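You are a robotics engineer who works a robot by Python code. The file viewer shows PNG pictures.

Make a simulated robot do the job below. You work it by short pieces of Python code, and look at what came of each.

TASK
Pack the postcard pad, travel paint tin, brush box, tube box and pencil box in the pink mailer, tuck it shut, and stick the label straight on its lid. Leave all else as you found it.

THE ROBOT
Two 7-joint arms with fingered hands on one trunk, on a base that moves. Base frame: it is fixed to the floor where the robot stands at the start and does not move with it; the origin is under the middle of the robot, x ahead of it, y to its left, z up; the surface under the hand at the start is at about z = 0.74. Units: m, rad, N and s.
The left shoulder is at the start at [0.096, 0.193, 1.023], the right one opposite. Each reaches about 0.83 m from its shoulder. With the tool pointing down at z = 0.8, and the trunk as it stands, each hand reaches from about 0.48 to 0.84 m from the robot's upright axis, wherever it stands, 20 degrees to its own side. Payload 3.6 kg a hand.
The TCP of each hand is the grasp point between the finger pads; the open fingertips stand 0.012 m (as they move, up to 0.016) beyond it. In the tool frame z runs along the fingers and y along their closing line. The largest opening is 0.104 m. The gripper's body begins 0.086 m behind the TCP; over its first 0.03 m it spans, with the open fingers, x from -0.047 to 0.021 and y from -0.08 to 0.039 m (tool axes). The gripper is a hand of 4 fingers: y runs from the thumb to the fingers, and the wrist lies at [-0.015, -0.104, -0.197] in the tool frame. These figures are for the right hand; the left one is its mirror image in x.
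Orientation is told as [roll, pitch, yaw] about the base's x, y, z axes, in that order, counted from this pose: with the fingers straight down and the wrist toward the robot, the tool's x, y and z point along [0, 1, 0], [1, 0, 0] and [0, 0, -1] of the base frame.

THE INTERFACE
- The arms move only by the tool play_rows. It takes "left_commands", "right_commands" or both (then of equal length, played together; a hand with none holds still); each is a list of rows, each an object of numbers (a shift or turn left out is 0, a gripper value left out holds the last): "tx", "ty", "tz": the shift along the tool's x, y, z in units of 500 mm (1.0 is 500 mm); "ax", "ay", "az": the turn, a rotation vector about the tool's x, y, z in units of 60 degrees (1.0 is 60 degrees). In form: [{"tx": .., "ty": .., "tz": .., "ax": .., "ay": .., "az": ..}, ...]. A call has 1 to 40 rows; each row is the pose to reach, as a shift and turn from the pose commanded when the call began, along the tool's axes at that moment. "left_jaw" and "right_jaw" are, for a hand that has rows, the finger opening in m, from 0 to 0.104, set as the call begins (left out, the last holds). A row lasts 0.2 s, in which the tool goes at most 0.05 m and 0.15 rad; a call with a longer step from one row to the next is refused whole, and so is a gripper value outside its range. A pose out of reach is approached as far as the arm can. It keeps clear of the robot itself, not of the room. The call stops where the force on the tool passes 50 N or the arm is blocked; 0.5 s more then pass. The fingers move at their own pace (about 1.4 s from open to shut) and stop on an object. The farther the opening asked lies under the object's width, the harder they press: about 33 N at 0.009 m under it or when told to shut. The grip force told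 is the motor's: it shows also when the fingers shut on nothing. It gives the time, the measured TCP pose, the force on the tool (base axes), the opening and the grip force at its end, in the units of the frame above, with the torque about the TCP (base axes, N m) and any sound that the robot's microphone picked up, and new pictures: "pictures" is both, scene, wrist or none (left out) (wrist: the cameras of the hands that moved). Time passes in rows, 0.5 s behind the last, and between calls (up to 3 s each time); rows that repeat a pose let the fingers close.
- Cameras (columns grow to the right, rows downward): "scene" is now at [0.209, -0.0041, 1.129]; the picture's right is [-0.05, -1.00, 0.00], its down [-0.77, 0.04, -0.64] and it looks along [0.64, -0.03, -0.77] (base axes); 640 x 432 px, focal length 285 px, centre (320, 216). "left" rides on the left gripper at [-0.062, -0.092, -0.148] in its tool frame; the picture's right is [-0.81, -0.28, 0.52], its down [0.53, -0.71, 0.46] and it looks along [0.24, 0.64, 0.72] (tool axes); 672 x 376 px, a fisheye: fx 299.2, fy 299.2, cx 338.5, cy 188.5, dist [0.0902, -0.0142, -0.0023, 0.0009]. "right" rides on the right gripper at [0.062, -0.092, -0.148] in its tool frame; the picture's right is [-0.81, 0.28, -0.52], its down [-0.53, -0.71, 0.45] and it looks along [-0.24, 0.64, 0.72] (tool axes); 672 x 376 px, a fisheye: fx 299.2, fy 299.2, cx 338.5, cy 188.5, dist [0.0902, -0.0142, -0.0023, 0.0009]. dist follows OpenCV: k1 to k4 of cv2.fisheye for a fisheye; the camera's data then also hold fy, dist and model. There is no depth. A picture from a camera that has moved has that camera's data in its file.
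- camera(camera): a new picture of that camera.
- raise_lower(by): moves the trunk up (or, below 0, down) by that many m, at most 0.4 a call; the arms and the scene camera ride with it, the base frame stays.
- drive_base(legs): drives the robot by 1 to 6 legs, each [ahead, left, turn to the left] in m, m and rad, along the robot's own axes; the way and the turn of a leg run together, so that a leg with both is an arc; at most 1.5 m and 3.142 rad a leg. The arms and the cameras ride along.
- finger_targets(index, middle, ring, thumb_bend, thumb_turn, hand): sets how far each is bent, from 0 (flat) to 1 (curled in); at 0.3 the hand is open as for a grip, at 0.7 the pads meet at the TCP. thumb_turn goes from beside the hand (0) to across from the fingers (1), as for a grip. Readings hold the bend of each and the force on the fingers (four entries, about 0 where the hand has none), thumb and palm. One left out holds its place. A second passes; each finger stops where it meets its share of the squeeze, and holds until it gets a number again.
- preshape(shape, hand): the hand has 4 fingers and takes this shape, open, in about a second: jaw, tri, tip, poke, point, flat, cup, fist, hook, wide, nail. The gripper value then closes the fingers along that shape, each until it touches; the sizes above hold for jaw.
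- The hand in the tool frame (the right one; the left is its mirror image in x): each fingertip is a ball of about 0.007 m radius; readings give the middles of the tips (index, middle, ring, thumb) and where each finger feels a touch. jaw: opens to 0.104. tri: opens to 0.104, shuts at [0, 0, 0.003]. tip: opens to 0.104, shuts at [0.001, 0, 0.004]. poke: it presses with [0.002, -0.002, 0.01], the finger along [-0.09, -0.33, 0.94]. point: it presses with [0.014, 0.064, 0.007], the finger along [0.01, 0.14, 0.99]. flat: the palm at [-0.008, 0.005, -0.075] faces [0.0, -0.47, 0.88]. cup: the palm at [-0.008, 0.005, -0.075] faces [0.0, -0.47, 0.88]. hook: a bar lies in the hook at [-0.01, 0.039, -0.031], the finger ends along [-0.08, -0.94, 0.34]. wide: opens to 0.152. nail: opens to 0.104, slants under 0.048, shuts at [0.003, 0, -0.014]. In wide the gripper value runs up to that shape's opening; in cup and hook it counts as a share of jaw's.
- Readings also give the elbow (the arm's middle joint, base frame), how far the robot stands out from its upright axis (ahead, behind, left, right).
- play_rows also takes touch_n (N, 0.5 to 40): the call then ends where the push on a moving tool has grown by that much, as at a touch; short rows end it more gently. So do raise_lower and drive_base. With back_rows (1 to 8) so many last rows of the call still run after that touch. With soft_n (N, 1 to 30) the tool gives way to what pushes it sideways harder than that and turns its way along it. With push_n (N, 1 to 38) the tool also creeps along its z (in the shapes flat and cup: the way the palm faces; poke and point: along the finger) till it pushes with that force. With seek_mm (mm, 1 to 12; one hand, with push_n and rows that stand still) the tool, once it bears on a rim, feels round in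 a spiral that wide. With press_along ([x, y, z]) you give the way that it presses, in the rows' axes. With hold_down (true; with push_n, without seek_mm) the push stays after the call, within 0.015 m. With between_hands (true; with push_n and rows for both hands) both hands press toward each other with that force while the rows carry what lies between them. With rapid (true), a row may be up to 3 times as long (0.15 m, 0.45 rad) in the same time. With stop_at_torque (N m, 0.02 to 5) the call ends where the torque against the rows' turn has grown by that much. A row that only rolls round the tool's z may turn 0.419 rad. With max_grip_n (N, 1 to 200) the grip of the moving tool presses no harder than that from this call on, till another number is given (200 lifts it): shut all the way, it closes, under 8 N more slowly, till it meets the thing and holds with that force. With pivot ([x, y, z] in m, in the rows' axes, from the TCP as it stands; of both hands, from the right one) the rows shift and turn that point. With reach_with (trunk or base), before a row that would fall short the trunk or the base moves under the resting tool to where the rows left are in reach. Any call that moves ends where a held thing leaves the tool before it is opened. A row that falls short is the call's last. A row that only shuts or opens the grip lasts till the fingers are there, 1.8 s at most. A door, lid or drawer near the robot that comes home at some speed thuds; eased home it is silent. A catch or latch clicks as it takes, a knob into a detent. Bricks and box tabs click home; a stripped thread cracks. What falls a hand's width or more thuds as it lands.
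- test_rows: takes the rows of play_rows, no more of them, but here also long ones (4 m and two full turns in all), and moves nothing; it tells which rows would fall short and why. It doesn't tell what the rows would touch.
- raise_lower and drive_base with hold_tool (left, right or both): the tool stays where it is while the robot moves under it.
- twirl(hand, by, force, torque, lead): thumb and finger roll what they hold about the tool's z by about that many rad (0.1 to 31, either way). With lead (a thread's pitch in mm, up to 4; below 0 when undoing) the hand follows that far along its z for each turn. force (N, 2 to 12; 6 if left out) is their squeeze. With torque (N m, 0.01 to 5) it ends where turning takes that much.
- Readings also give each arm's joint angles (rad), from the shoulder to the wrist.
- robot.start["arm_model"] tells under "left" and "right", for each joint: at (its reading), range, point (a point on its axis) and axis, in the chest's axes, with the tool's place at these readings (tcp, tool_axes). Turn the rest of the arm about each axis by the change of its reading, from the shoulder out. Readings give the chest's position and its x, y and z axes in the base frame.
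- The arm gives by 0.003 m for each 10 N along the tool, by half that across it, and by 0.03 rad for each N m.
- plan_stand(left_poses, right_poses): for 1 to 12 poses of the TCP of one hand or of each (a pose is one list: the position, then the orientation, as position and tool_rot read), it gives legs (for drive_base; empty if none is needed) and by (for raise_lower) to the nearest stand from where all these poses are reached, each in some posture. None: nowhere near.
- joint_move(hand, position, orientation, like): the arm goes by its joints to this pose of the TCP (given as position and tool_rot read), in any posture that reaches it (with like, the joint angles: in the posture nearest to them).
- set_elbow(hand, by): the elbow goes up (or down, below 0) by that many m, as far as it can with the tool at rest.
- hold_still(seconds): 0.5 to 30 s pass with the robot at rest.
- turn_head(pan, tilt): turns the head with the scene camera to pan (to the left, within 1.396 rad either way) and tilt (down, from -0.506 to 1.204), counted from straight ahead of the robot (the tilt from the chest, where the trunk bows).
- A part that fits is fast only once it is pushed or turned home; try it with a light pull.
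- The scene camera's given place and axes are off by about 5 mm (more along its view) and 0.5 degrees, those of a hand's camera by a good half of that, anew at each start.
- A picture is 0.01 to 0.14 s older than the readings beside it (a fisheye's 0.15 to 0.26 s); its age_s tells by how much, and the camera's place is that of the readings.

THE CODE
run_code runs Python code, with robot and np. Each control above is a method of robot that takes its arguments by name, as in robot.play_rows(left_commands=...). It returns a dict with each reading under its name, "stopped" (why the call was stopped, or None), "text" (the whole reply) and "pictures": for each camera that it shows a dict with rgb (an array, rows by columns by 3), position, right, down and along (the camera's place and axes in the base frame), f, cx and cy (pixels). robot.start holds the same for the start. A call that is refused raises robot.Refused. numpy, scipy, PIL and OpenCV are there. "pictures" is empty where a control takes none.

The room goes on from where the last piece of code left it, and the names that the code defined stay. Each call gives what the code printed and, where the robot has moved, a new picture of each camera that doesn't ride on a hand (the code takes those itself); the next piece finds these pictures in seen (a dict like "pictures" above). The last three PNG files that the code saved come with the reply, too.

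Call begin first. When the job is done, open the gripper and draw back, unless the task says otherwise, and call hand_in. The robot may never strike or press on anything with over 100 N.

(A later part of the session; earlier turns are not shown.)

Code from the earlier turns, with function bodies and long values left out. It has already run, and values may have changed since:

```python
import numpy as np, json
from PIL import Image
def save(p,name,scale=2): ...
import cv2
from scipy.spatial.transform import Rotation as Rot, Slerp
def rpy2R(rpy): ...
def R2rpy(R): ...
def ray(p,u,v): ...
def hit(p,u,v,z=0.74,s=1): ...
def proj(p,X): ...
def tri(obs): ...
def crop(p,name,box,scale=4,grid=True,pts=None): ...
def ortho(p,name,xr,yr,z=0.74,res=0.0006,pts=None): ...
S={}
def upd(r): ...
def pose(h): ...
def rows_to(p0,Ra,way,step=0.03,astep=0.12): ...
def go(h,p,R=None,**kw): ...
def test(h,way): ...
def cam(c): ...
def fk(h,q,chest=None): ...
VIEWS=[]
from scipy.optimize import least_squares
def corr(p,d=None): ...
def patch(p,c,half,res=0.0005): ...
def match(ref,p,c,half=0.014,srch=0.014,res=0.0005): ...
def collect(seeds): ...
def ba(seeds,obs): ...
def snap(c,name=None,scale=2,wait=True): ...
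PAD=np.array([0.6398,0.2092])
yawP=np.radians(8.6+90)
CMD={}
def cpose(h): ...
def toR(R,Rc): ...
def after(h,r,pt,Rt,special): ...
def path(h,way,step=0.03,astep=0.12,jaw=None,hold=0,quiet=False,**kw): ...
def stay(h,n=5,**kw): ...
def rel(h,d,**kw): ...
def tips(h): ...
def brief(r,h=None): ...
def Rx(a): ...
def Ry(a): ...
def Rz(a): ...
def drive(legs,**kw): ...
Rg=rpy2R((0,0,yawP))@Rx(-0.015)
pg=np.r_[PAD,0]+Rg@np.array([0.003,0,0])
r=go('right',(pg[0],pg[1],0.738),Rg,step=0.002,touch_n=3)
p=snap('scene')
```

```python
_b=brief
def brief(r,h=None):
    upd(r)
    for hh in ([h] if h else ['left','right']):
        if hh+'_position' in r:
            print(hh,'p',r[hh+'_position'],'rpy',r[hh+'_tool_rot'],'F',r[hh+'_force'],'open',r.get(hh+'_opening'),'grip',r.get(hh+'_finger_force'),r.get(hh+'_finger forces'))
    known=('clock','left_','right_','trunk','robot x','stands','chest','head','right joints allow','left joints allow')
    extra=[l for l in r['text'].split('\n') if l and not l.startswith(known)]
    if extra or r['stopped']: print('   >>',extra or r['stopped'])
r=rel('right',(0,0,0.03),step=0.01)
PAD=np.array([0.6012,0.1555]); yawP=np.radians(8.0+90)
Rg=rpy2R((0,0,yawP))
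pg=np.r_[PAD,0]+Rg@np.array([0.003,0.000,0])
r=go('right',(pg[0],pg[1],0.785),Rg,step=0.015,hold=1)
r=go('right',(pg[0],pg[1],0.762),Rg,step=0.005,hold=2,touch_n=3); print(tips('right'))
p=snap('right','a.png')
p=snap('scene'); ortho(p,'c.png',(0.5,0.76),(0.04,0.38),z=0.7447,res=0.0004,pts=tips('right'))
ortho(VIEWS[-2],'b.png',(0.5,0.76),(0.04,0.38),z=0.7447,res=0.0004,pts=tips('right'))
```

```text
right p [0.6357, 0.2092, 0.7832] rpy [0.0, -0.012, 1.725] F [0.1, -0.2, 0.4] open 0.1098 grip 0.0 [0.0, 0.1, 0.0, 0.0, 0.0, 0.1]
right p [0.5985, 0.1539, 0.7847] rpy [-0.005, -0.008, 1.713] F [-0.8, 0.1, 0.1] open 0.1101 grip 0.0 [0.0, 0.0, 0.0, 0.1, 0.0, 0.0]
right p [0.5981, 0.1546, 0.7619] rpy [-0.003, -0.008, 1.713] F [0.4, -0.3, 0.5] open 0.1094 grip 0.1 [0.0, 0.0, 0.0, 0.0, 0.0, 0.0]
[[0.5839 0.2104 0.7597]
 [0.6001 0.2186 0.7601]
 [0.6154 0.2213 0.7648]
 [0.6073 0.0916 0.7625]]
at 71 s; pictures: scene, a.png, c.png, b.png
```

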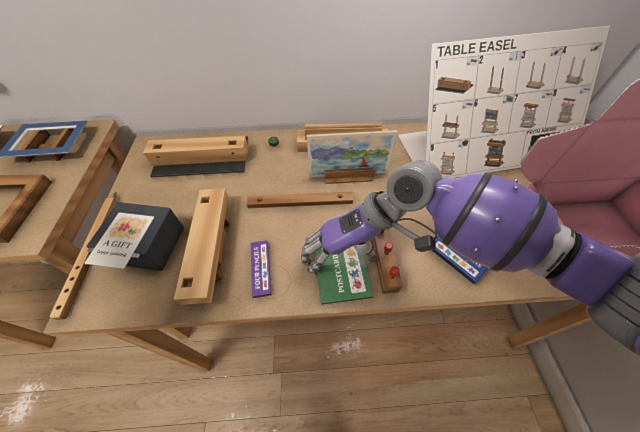

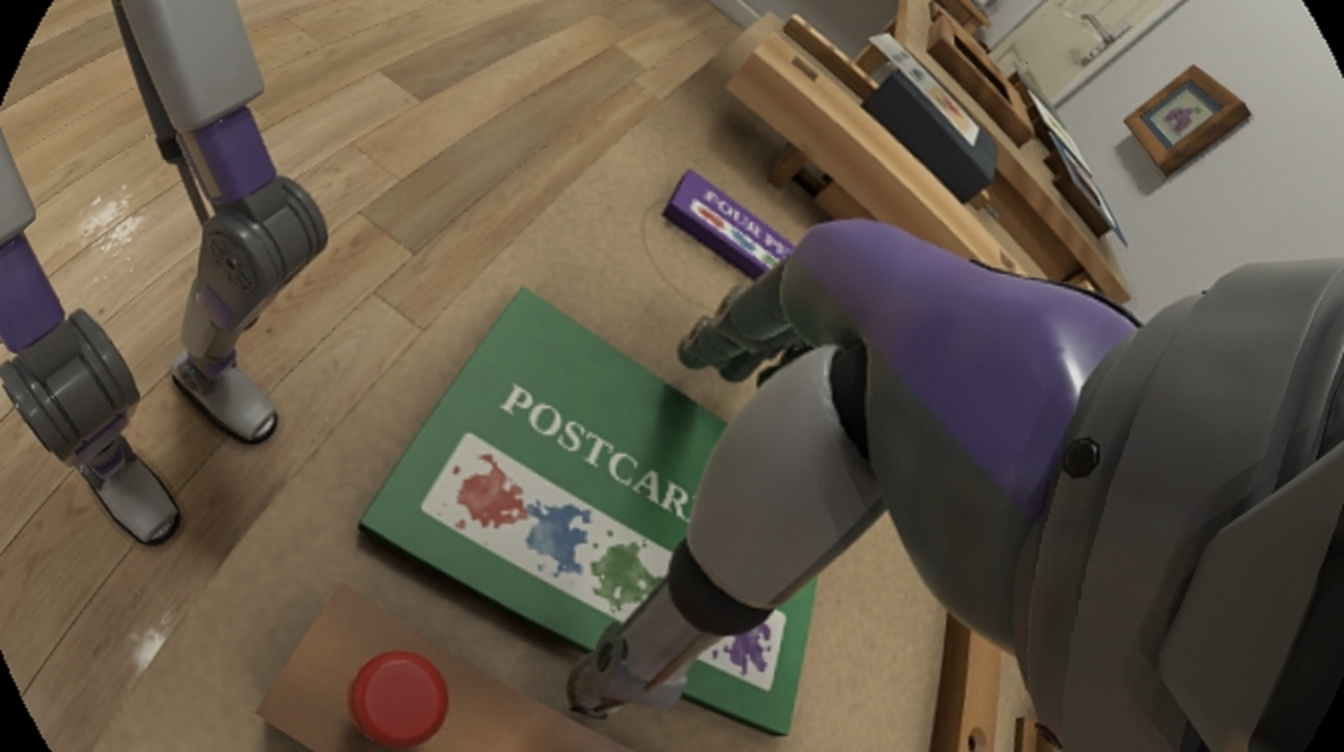

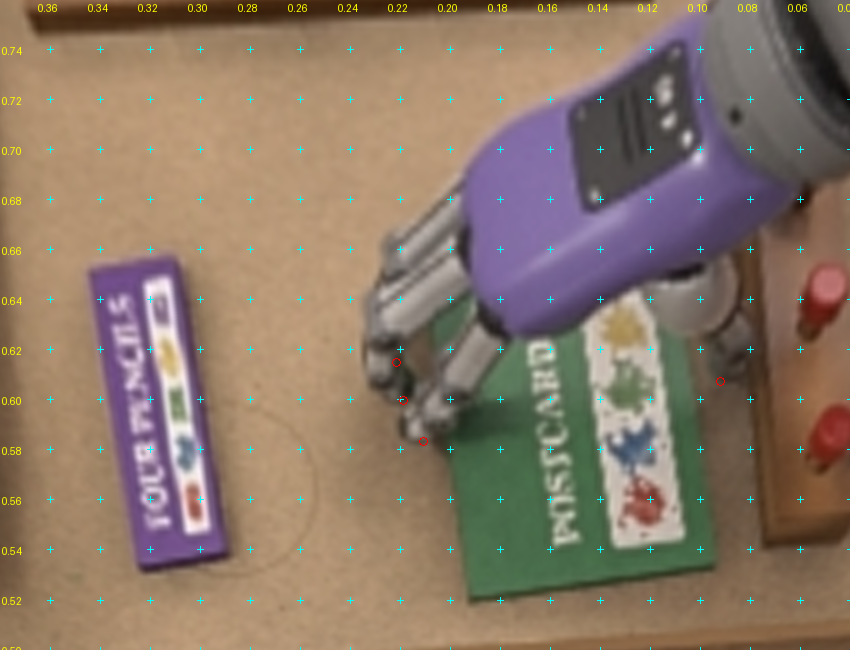

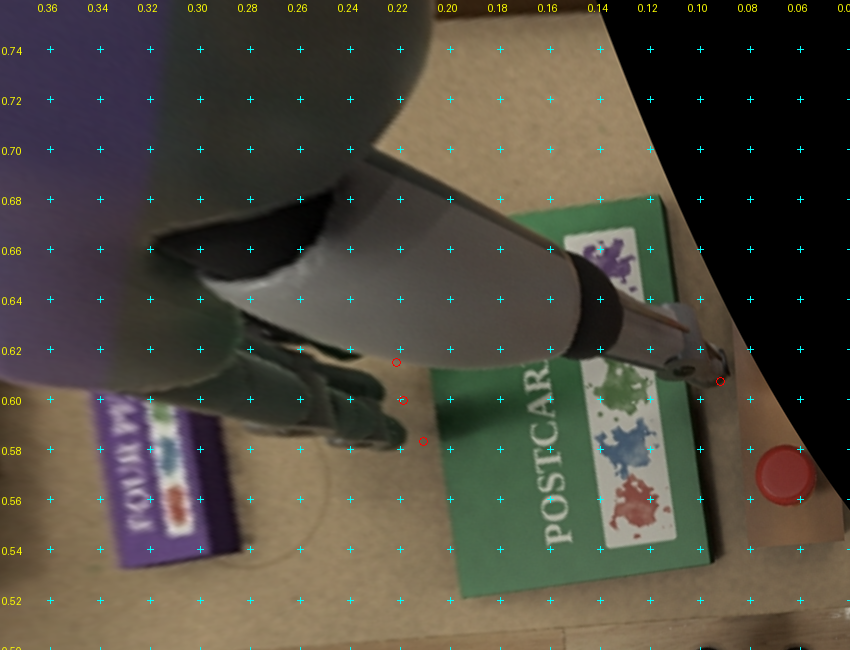

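```python
Rg=rpy2R((0,0,yawP))@Rx(-0.018)@Ry(0.0)
pg2=pg+np.array([0,0.0025,0])
r=go('right',(pg2[0],pg2[1],0.760),Rg,step=0.005,hold=1)
r=go('right',(pg2[0],pg2[1],0.738),Rg,step=0.0015,touch_n=3); print(tips('right'))
r=stay('right',8,jaw=0.085,push_n=3,max_grip_n=14); print(tips('right'),S['right_bend'])
p=snap('right','a.png')
```

```text
right p [0.5982, 0.1579, 0.7608] rpy [0.007, -0.016, 1.703] F [0.5, 0.2, 0.0] open 0.1095 grip 0.1 [0.1, 0.0, 0.0, 0.1, 0.1, 0.1]
right p [0.5984, 0.157, 0.7483] rpy [0.006, -0.018, 1.705] F [-0.1, -0.5, 0.7] open 0.1106 grip 0.1 [0.0, 0.9, 0.0, 0.0, 0.3, 0.0]
   >> ["stopped in row 11 (right hand): the force on the tool changed by as much as was asked; the commanded pose now lies on the row's line, as far along as the tool got"]
[[0.585  0.2154 0.7471]
 [0.6008 0.221  0.7471]
 [0.6163 0.2235 0.7516]
 [0.6071 0.0939 0.7483]]
right p [0.5978, 0.157, 0.7513] rpy [0.002, -0.015, 1.708] F [-0.2, 1.5, 2.6] open 0.0904 grip 14.1 [8.5, 4.8, 3.0, 0.1, 14.0, 0.0]
[[0.5851 0.2068 0.7476]
 [0.6016 0.2097 0.7489]
 [0.6188 0.2112 0.7513]
 [0.606  0.0985 0.7483]] [0.36, 0.36, 0.37, 0.33, 0.98]
at 76 s; pictures: scene, a.png
```

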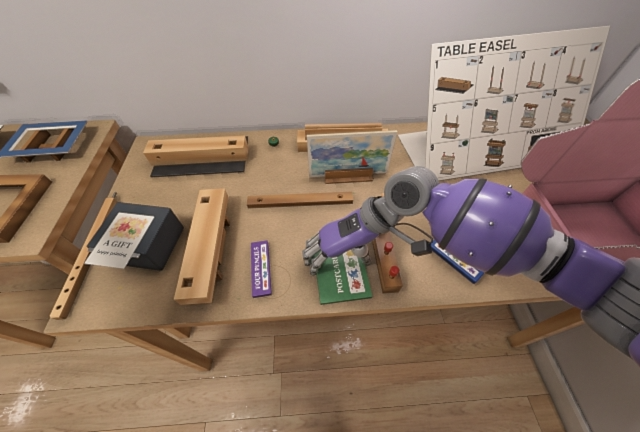

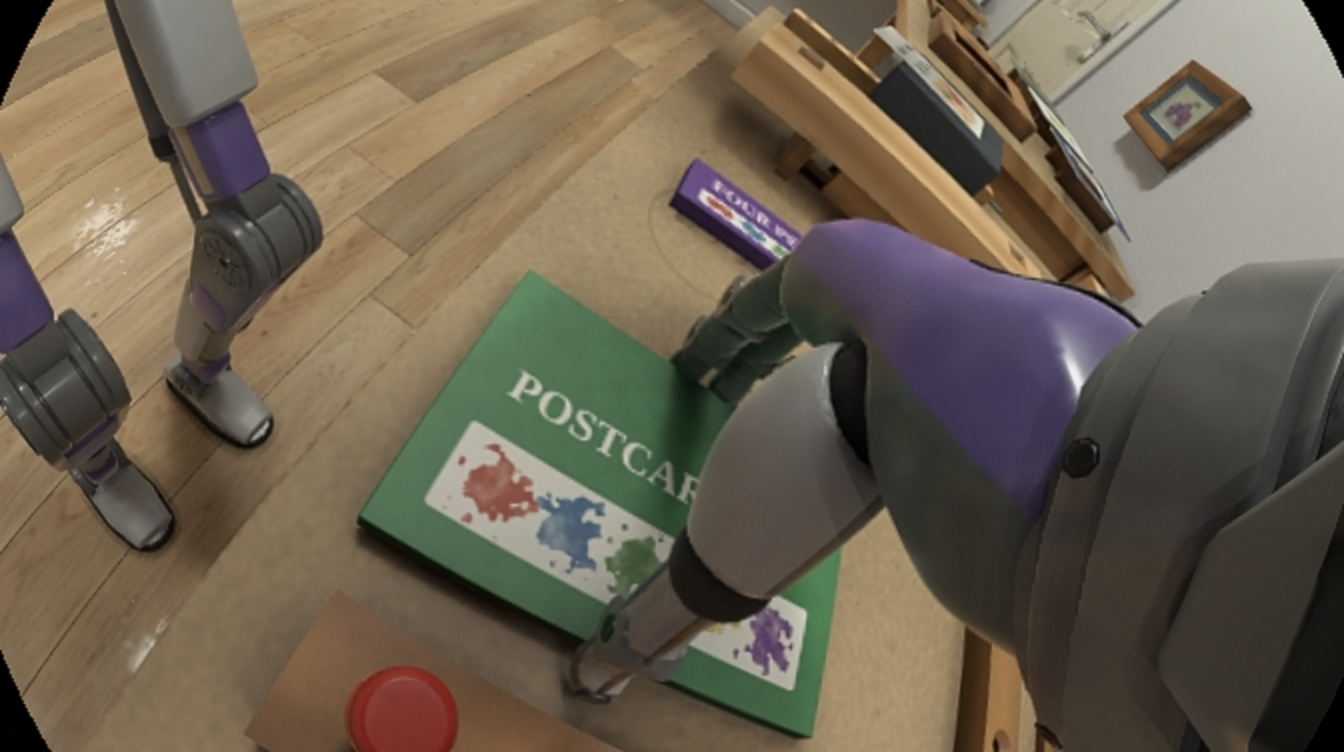

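```python
r=rel('right',(0,0.003,0.02),step=0.003,hold=3); print(tips('right'),S['right_bend'])
p=snap('right','a.png'); brief(robot.hold_still(seconds=1.0),'right')
```

```text
right p [0.5982, 0.1603, 0.7694] rpy [0.004, -0.017, 1.707] F [-0.3, -0.6, -0.8] open 0.0911 grip 14.4 [7.9, 3.8, 1.5, 0.0, 12.7, 0.0]
[[0.5864 0.2107 0.7667]
 [0.6021 0.213  0.767 ]
 [0.6187 0.213  0.7685]
 [0.6063 0.1018 0.7663]] [0.36, 0.36, 0.37, 0.33, 0.98]
right p [0.5981, 0.1604, 0.7692] rpy [0.005, -0.017, 1.707] F [0.3, -0.2, -1.0] open 0.0971 grip 14.2 [8.5, 3.7, 1.0, 0.1, 12.5, 0.0]
at 80 s; pictures: scene, a.png
```

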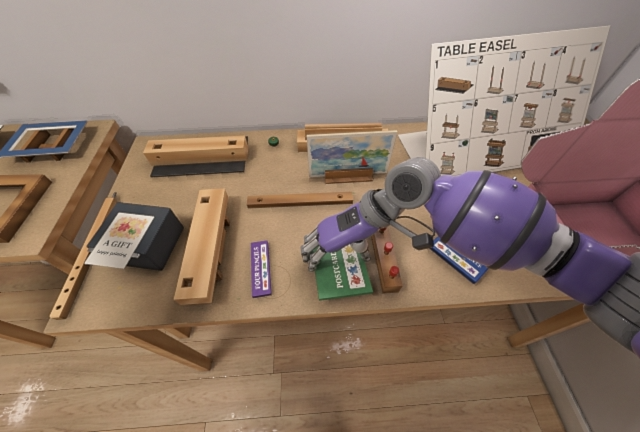

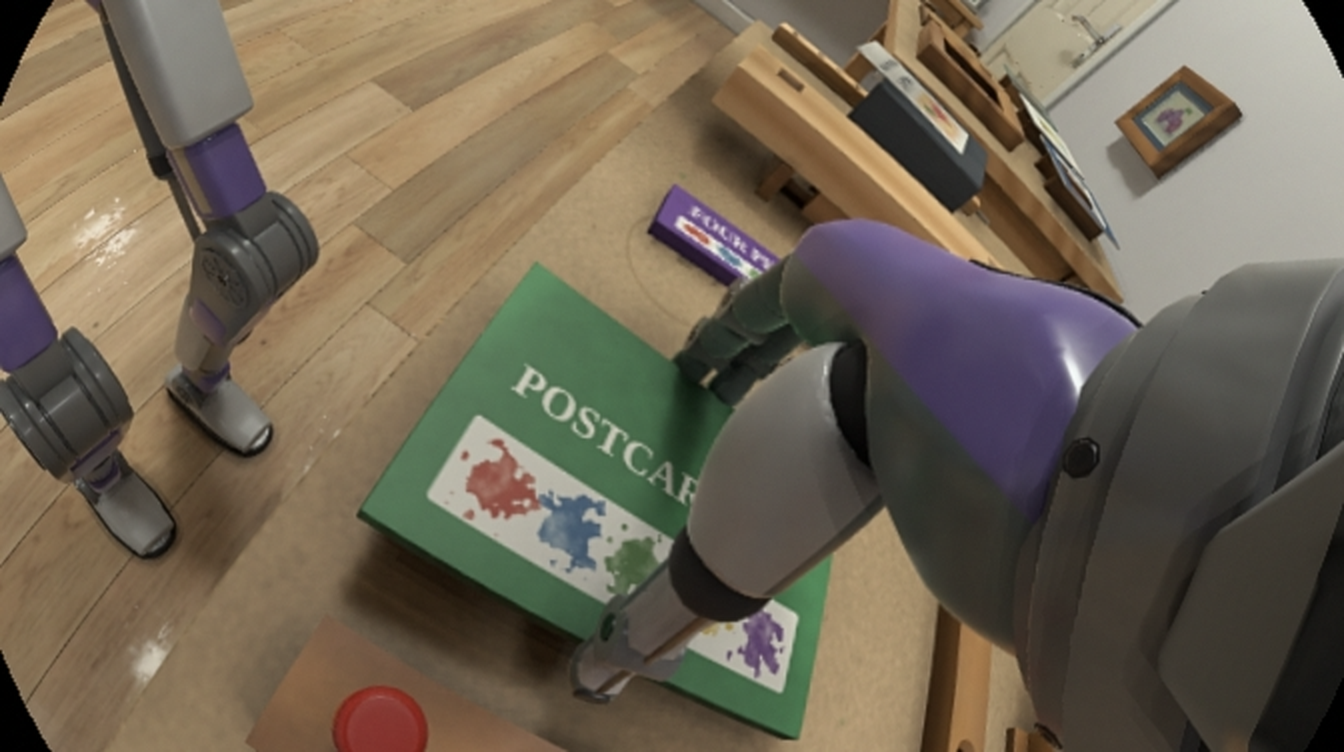

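```python
pA=VIEWS[-1]
pts={
'FLb':[(VIEWS[0],413.3,226.7),(VIEWS[1],442.3,186.5),(VIEWS[5],602.8,135),(VIEWS[4],254,282.5),(VIEWS[2],339.8,240.5)],
'FLt':[(VIEWS[0],421,207.8),(VIEWS[1],458,152),(VIEWS[5],608.5,108.8),(VIEWS[4],269.8,271.5),(VIEWS[2],340.5,223)],
'FRt':[(VIEWS[0],514,202.5),(VIEWS[1],590,141.5),(VIEWS[5],670.5,50),(VIEWS[4],390,324),(VIEWS[2],417,182)],
'BLb':[(VIEWS[0],399.7,187),(VIEWS[1],414.5,138.5),(VIEWS[5],548.3,95),(VIEWS[4],281,214)],
'BLt':[(VIEWS[0],406.5,166.5),(VIEWS[1],424.5,105.5),(VIEWS[5],547.8,68.5),(VIEWS[4],297.5,194.5)],
'lidL':[(VIEWS[0],423.7,120.8),(VIEWS[1],456.7,17),(VIEWS[4],349,153)],
'lidR':[(VIEWS[0],510.5,115.5),(VIEWS[1],581.5,11),(VIEWS[2],384.5,103)],
'flapLtop':[(VIEWS[0],392.5,134),(VIEWS[1],409.3,42),(VIEWS[5],523.3,38),(VIEWS[4],297,139.5)],
'flapLlow':[(VIEWS[0],389,149.5),(VIEWS[1],403,73),(VIEWS[4],283.5,159)],
'flapRtop':[(VIEWS[0],531,126.5),(VIEWS[2],404,105),(VIEWS[6],271.5,230)],
'knob':[(VIEWS[0],386.3,208),(VIEWS[1],401.3,162.7),(VIEWS[5],560.7,131)],
}
for k,o in pts.items(): print(k,*tri(o))
ortho(VIEWS[19],'a.png',(0.55,0.80),(-0.56,-0.2),z=0.823,res=0.0004)
ortho(VIEWS[18-4],'b.png',(0.55,0.80),(-0.56,-0.2),z=0.823,res=0.0004)
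brief(robot.hold_still(seconds=2.0),'right')
p=snap('right',wait=False)
d=np.abs(p['rgb'].astype(int)-pA['rgb'].astype(int)).astype(np.uint8); Image.fromarray(np.clip(d.astype(int)*3,0,255).astype(np.uint8)).save('c.png')
```

```text
FLb [ 0.594  -0.2643  0.7415] [0.0014, 0.0011, 0.0014, 0.0002, 0.0011]
FLt [ 0.595  -0.2642  0.8232] [0.0013, 0.0013, 0.0012, 0.0009, 0.0018]
FRt [ 0.6121 -0.5115  0.822 ] [0.0011, 0.0009, 0.0006, 0.001, 0.0008]
BLb [ 0.7507 -0.2514  0.7416] [0.0005, 0.001, 0.0025, 0.0027]
BLt [ 0.7524 -0.2522  0.8237] [0.0022, 0.0017, 0.0015, 0.002]
lidL [ 0.7507 -0.2624  0.9787] [0.0009, 0.0005, 0.0011]
lidR [ 0.7671 -0.4844  0.9796] [0.002, 0.0012, 0.0018]
flapLtop [ 0.7457 -0.1896  0.9448] [0.0016, 0.0004, 0.0009, 0.0007]
flapLlow [ 0.746  -0.19    0.8922] [0.0009, 0.0003, 0.0012]
flapRtop [ 0.7751 -0.5616  0.944 ] [0.0003, 0.0011, 0.0014]
knob [ 0.6494 -0.1925  0.758 ] [0.0009, 0.0007, 0.001]
right p [0.5981, 0.1604, 0.7692] rpy [0.005, -0.017, 1.707] F [-0.3, 0.7, -0.2] open 0.0973 grip 13.6 [8.9, 3.5, 0.9, 0.1, 12.4, 0.0]
at 82 s; pictures: scene, a.png, b.png, c.png
```

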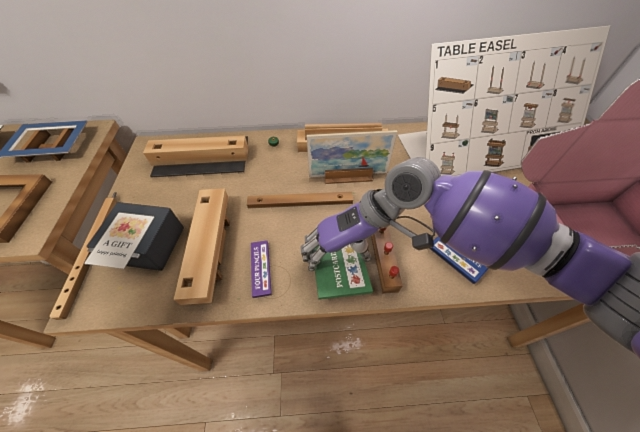

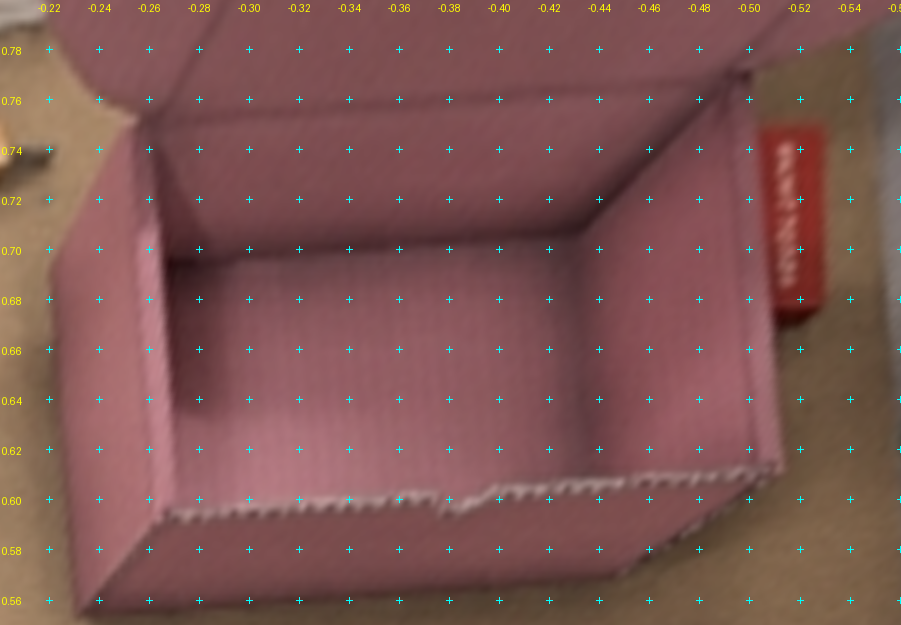

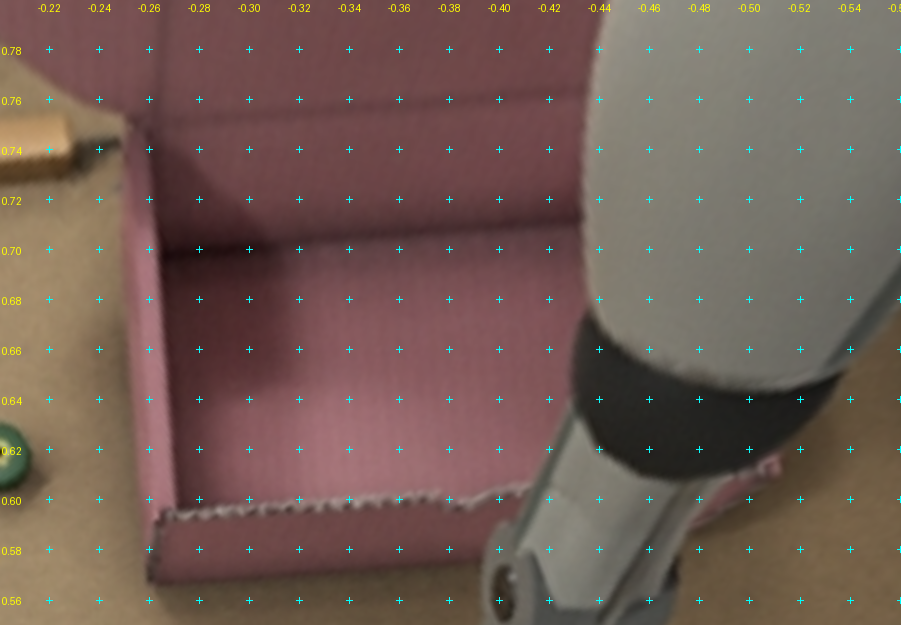

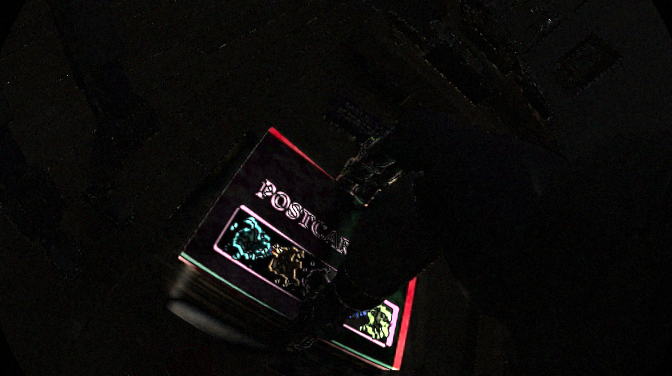

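```python
save(p,'a.png')
ref=VIEWS[11]
PAD0=np.array([0.6398,0.2092,0.7447]); y0=np.radians(8.6)
gx,gy=np.meshgrid(np.linspace(-0.072,0.072,97),np.linspace(-0.048,0.048,65))
PL_=np.stack([gx.ravel(),gy.ravel(),0*gx.ravel()],1)
def samp(p,X):
    uv=proj(p,X).astype(np.float32); im=p.setdefault('bl',cv2.GaussianBlur(p['rgb'].astype(np.float32),(0,0),1.0))
    return cv2.remap(im,uv[None,:,0],uv[None,:,1],cv2.INTER_LINEAR)[0],uv
Tref,_=samp(ref,PAD0+PL_@Rz(y0).T)
def fitpad(p,c,R):
    _,uv=samp(p,c+PL_@R.T)
    m=(uv[:,0]<265+0*uv[:,1])|((uv[:,0]<325)&(uv[:,1]<280)&(uv[:,1]>205))|((uv[:,0]>365)&(uv[:,1]>312)&(uv[:,1]<372))
    def res(x):
        v,_=samp(p,c+x[:3]+PL_[m]@(Rot.from_rotvec(x[3:]*10).as_matrix()@R).T)
        return ((v-v.mean(0))/v.std(0)-(Tref[m]-Tref[m].mean(0))/Tref[m].std(0)).ravel()
    def jac(x):
        return np.stack([(res(x+e*3e-4)-res(x-e*3e-4))/6e-4 for e in np.eye(6)],1)
    o=least_squares(res,np.zeros(6),jac=jac,loss='soft_l1',x_scale=1e-3)
    return c+o.x[:3],Rot.from_rotvec(o.x[3:]*10).as_matrix()@R,o.cost/m.sum()
c,R,e=fitpad(VIEWS[-3],np.array([0.6012,0.1555,0.7447]),Rz(np.radians(8))); print(c,Rot.from_matrix(R).as_euler('xyz',degrees=True),e)
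c,R,e=fitpad(VIEWS[-2],c+[0,0.003,0.019],R); print(c,Rot.from_matrix(R).as_euler('xyz',degrees=True),e)
c,R,e=fitpad(VIEWS[-1],c,R); print(c,Rot.from_matrix(R).as_euler('xyz',degrees=True),e)
print(tips('right'))
```

```text
[0.6003 0.1561 0.7463] [ 0.7998 -0.4229  8.0923] 0.38133086999323196
[0.6001 0.16   0.7631] [1.671  3.0248 7.5408] 0.31908573607687823
[0.6003 0.1599 0.7625] [1.1049 8.0132 7.4741] 0.2835300086687009
[[0.5865 0.2106 0.7664]
 [0.6022 0.2122 0.7657]
 [0.62   0.2072 0.7683]
 [0.6066 0.1021 0.7659]]
at 82 s; pictures: a.png
```

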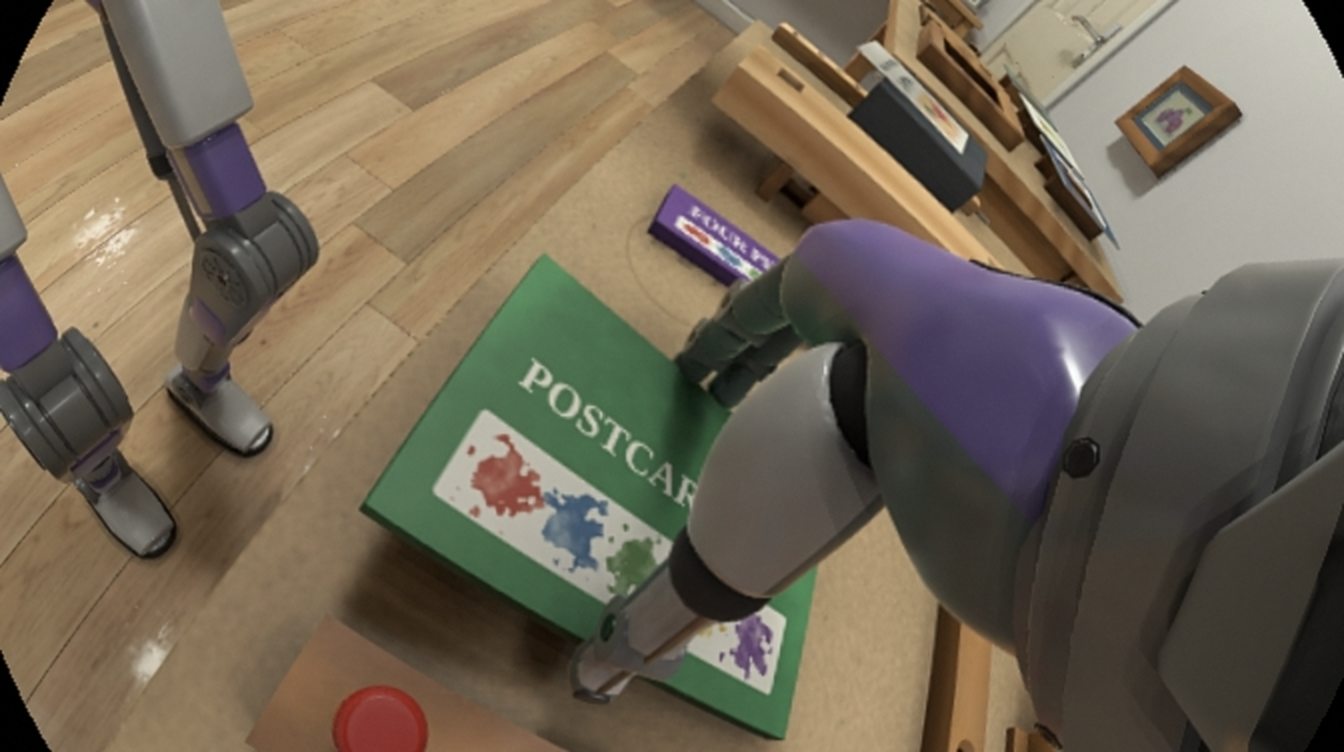

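```python
p0,Ra=cpose('right'); Rn=Rz(np.radians(2))@Ra
r=path('right',[(p0+[0,0,0.014],Ra),((0.594,0.312,0.783),Rn)],step=0.014,hold=1)
r=go('right',(0.594,0.312,0.759),Rn,step=0.004,hold=1)
p=snap('right','a.png',wait=False)
p=snap('scene'); crop(p,'b.png',(170,170,370,320),5)
```

```text
right p [0.5947, 0.3129, 0.7818] rpy [0.004, -0.016, 1.748] F [-0.1, 0.2, -0.7] open 0.0972 grip 13.4 [9.4, 3.4, 0.7, 0.1, 12.5, 0.1]
right p [0.5944, 0.3131, 0.7618] rpy [-0.005, -0.023, 1.747] F [-0.9, -2.1, 10.0] open 0.0967 grip 14.2 [8.4, 3.2, 4.4, 0.0, 13.2, 0.0]
at 87 s; pictures: scene, a.png, b.png
```

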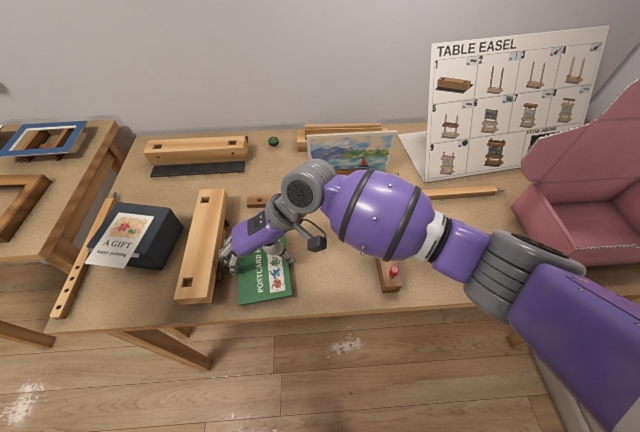

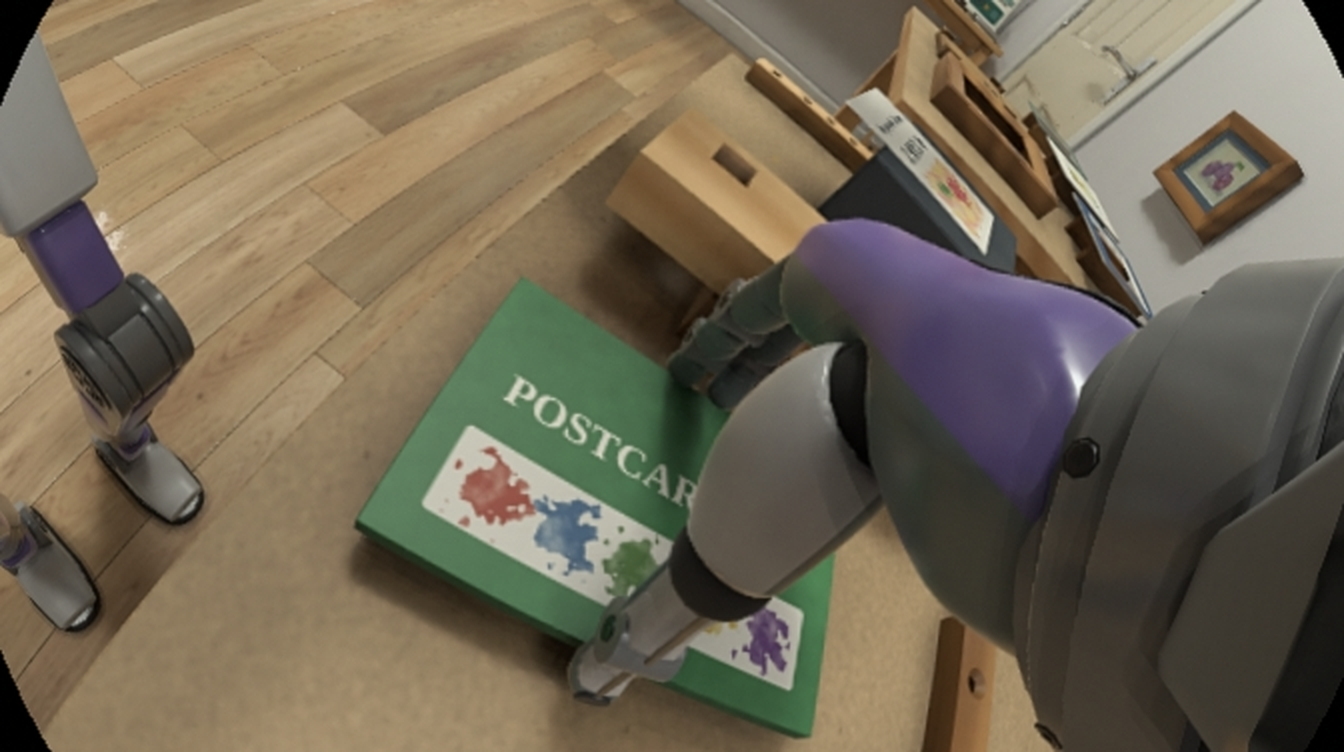

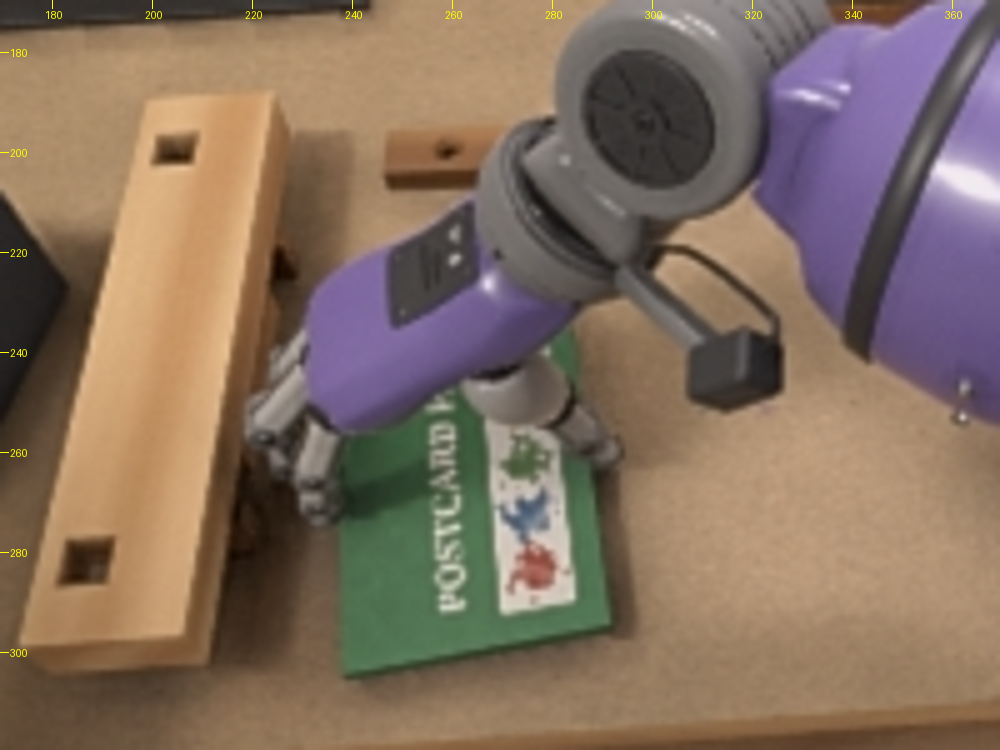

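```python
CMD.clear()
r=go('right',(0.5944,0.313,0.762),None,step=0.002,hold=4,jaw=0.108); print(tips('right'))
p=snap('right'); c,R,e=fitpad(p,np.array([0.596,0.3125,0.7525]),Rz(np.radians(9.5))); print(c,Rot.from_matrix(R).as_euler('xyz',degrees=True),e)
yawP=np.radians(90)+Rot.from_matrix(R).as_euler('xyz')[2]
Rg=rpy2R((0,0,yawP))@Rx(-0.01)@Ry(0.07)
pg=np.r_[c[:2],0]+Rg@np.array([0.003,0,0])
r=go('right',(pg[0],pg[1],0.7515),Rg,step=0.002,touch_n=3,hold=1); print(tips('right'))
p=snap('right','a.png')
```

```text
right p [0.5941, 0.3121, 0.7589] rpy [0.007, -0.016, 1.746] F [-0.1, 0.5, 0.7] open 0.1089 grip 0.1 [0.1, 0.1, 0.1, 0.0, 0.0, 0.1]
[[0.5774 0.3704 0.7581]
 [0.5945 0.3746 0.7559]
 [0.6103 0.3765 0.7604]
 [0.6053 0.2508 0.7582]]
[0.595  0.3159 0.7588] [-1.4077  1.5004 10.8867] 0.5471401409186908
right p [0.5926, 0.3153, 0.7513] rpy [0.069, -0.013, 1.759] F [0.6, -0.4, 2.3] open 0.1082 grip 0.2 [0.1, 1.6, 0.2, 0.1, 0.1, 0.0]
   >> ["stopped in row 7 (right hand): the force on the tool changed by as much as was asked; the commanded pose now lies on the row's line, as far along as the tool got"]
[[0.575  0.3733 0.7507]
 [0.5916 0.3778 0.7479]
 [0.608  0.3799 0.7509]
 [0.6046 0.2542 0.7508]]
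at 93 s; pictures: scene, a.png
```

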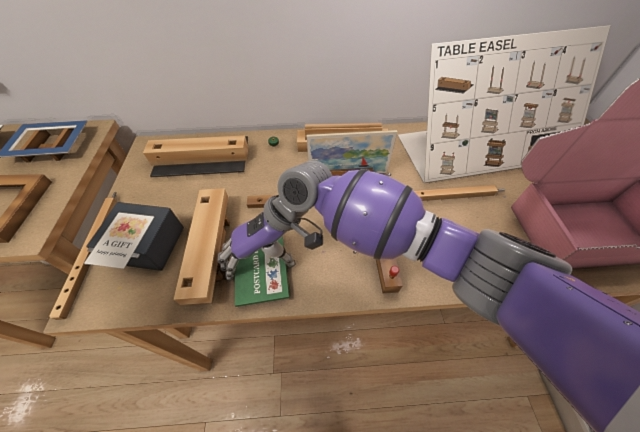

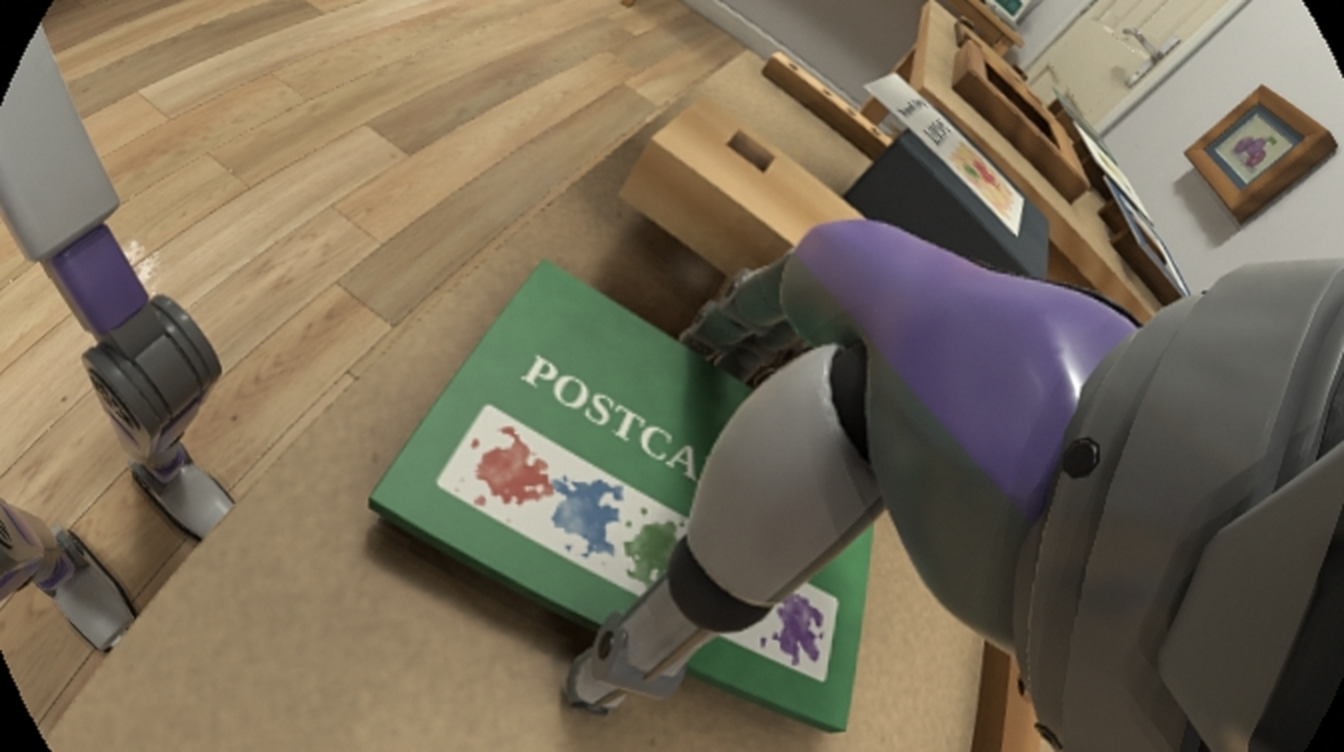

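```python
r=rel('right',(0,0,0.002),hold=1,quiet=True)
r=stay('right',8,jaw=0.08,max_grip_n=14); print(tips('right'))
r=rel('right',(0,-0.004,0.02),step=0.004,hold=1); print(tips('right'))
p=snap('right','a.png'); pc,Rc=pose('right'); c,R,e=fitpad(p,pc+[0.002,0,0.001],Rz(np.radians(10))); print(c,Rot.from_matrix(R).as_euler('xyz',degrees=True),e)
brief(robot.hold_still(seconds=2.0),'right')
p=snap('right'); c,R,e=fitpad(p,c,R); print(c,Rot.from_matrix(R).as_euler('xyz',degrees=True),e); print(tips('right'))
```

```text
right p [0.5909, 0.3161, 0.755] rpy [0.07, -0.014, 1.757] F [-0.2, 1.3, 2.9] open 0.098 grip 14.5 [13.1, 3.5, 1.4, 0.0, 16.1, 0.0]
[[0.5752 0.3708 0.7517]
 [0.5914 0.3709 0.7505]
 [0.6086 0.3731 0.754 ]
 [0.602  0.2578 0.752 ]]
right p [0.5911, 0.3113, 0.7719] rpy [0.068, -0.01, 1.759] F [0.0, -1.4, -0.6] open 0.0979 grip 14.1 [9.5, 4.6, 1.2, 0.0, 15.4, 0.0]
[[0.5753 0.3659 0.7683]
 [0.5917 0.3664 0.7676]
 [0.6076 0.3703 0.7709]
 [0.6028 0.2541 0.7694]]
[0.5937 0.3126 0.7739] [-1.4023 -0.7938 11.0531] 0.5744209140473785
right p [0.591, 0.3113, 0.7717] rpy [0.068, -0.01, 1.759] F [-0.7, 1.0, -1.1] open 0.0955 grip 13.5 [10.5, 4.3, 1.1, 0.1, 16.0, 0.0]
[0.5935 0.3128 0.7739] [-1.5068 -1.0285 11.2463] 0.5760430414648768
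[[0.5752 0.3659 0.7681]
 [0.5926 0.3657 0.7672]
 [0.6075 0.3703 0.7707]
 [0.6012 0.2552 0.7688]]
at 101 s; pictures: scene, a.png
```

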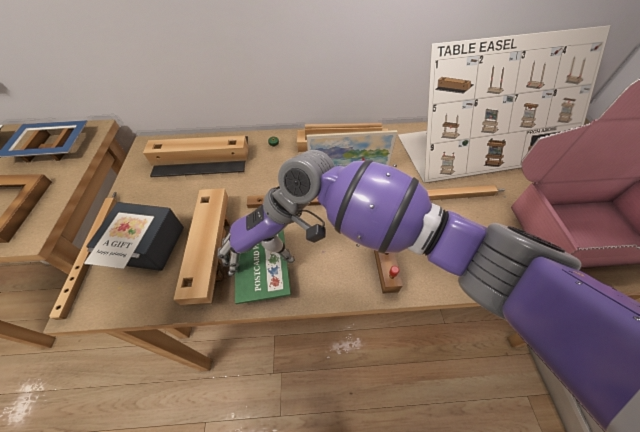

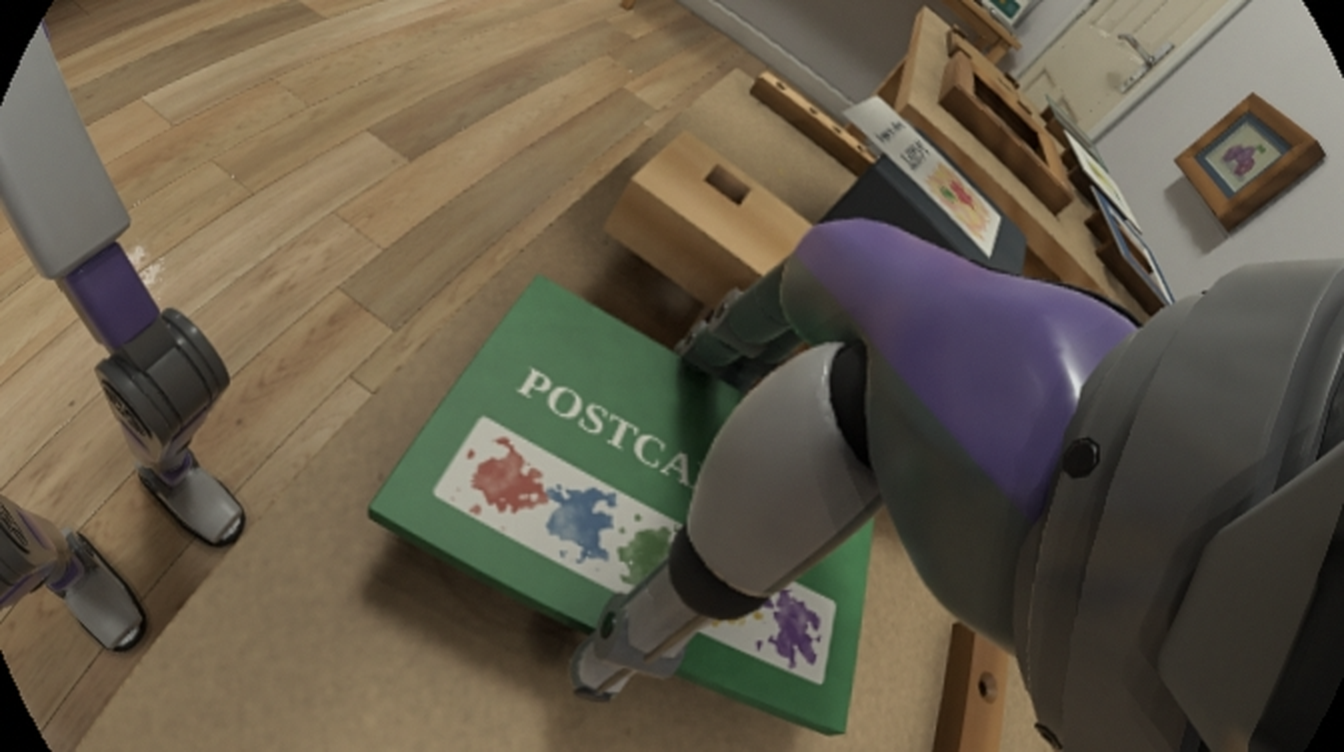

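```python
p0,Ra=cpose('right')
padrel=Ra.T@(c-p0); padyaw=Rot.from_matrix(R).as_euler('xyz')[2]
MY=np.radians(4.2); MC=np.array([0.682,-0.382])
Rplace=Rz(MY-np.pi/2-padyaw)@Ra
r=path('right',[(p0+[0,-0.03,0.03],Ra),((0.595,0.24,0.87),Ra),((0.60,0.02,0.87),Rplace)],step=0.02,astep=0.1,hold=1)
print(S['right_joint angles'],S['right_elbow'],S['stands out'])
r=drive([[0,-0.22,0]])
r=robot.turn_head(pan=-0.45,tilt=0.9); p=snap('scene','a.png'); p=snap('right','b.png')
```

```text
right p [0.6004, 0.0205, 0.869] rpy [0.073, -0.017, 0.069] F [-1.1, 0.7, 0.0] open 0.0962 grip 14.1 [9.0, 4.1, 1.5, 0.0, 15.2, 0.0]
[0.927, 1.038, -0.735, 2.409, 0.548, -1.367, 1.045] [0.3401, -0.2573, 1.0179] [0.499, 0.26, 0.535, 0.524]
left p [0.5163, 0.4275, 1.0223] rpy [0.003, 0.003, 0.306] F [-0.1, 0.6, 0.2] open 0.1037 grip 0.1 [0.1, 0.1, 0.1, 0.0, 0.0, 0.0]
right p [0.6012, -0.1982, 0.869] rpy [0.071, -0.016, 0.07] F [0.1, 0.5, -0.8] open 0.096 grip 13.9 [8.0, 5.1, 1.6, 0.0, 14.9, 0.1]
base [0.1766, -0.0221, 0.001] [0.499, 0.26, 0.535, 0.523]
at 111 s; pictures: scene, a.png, b.png
```

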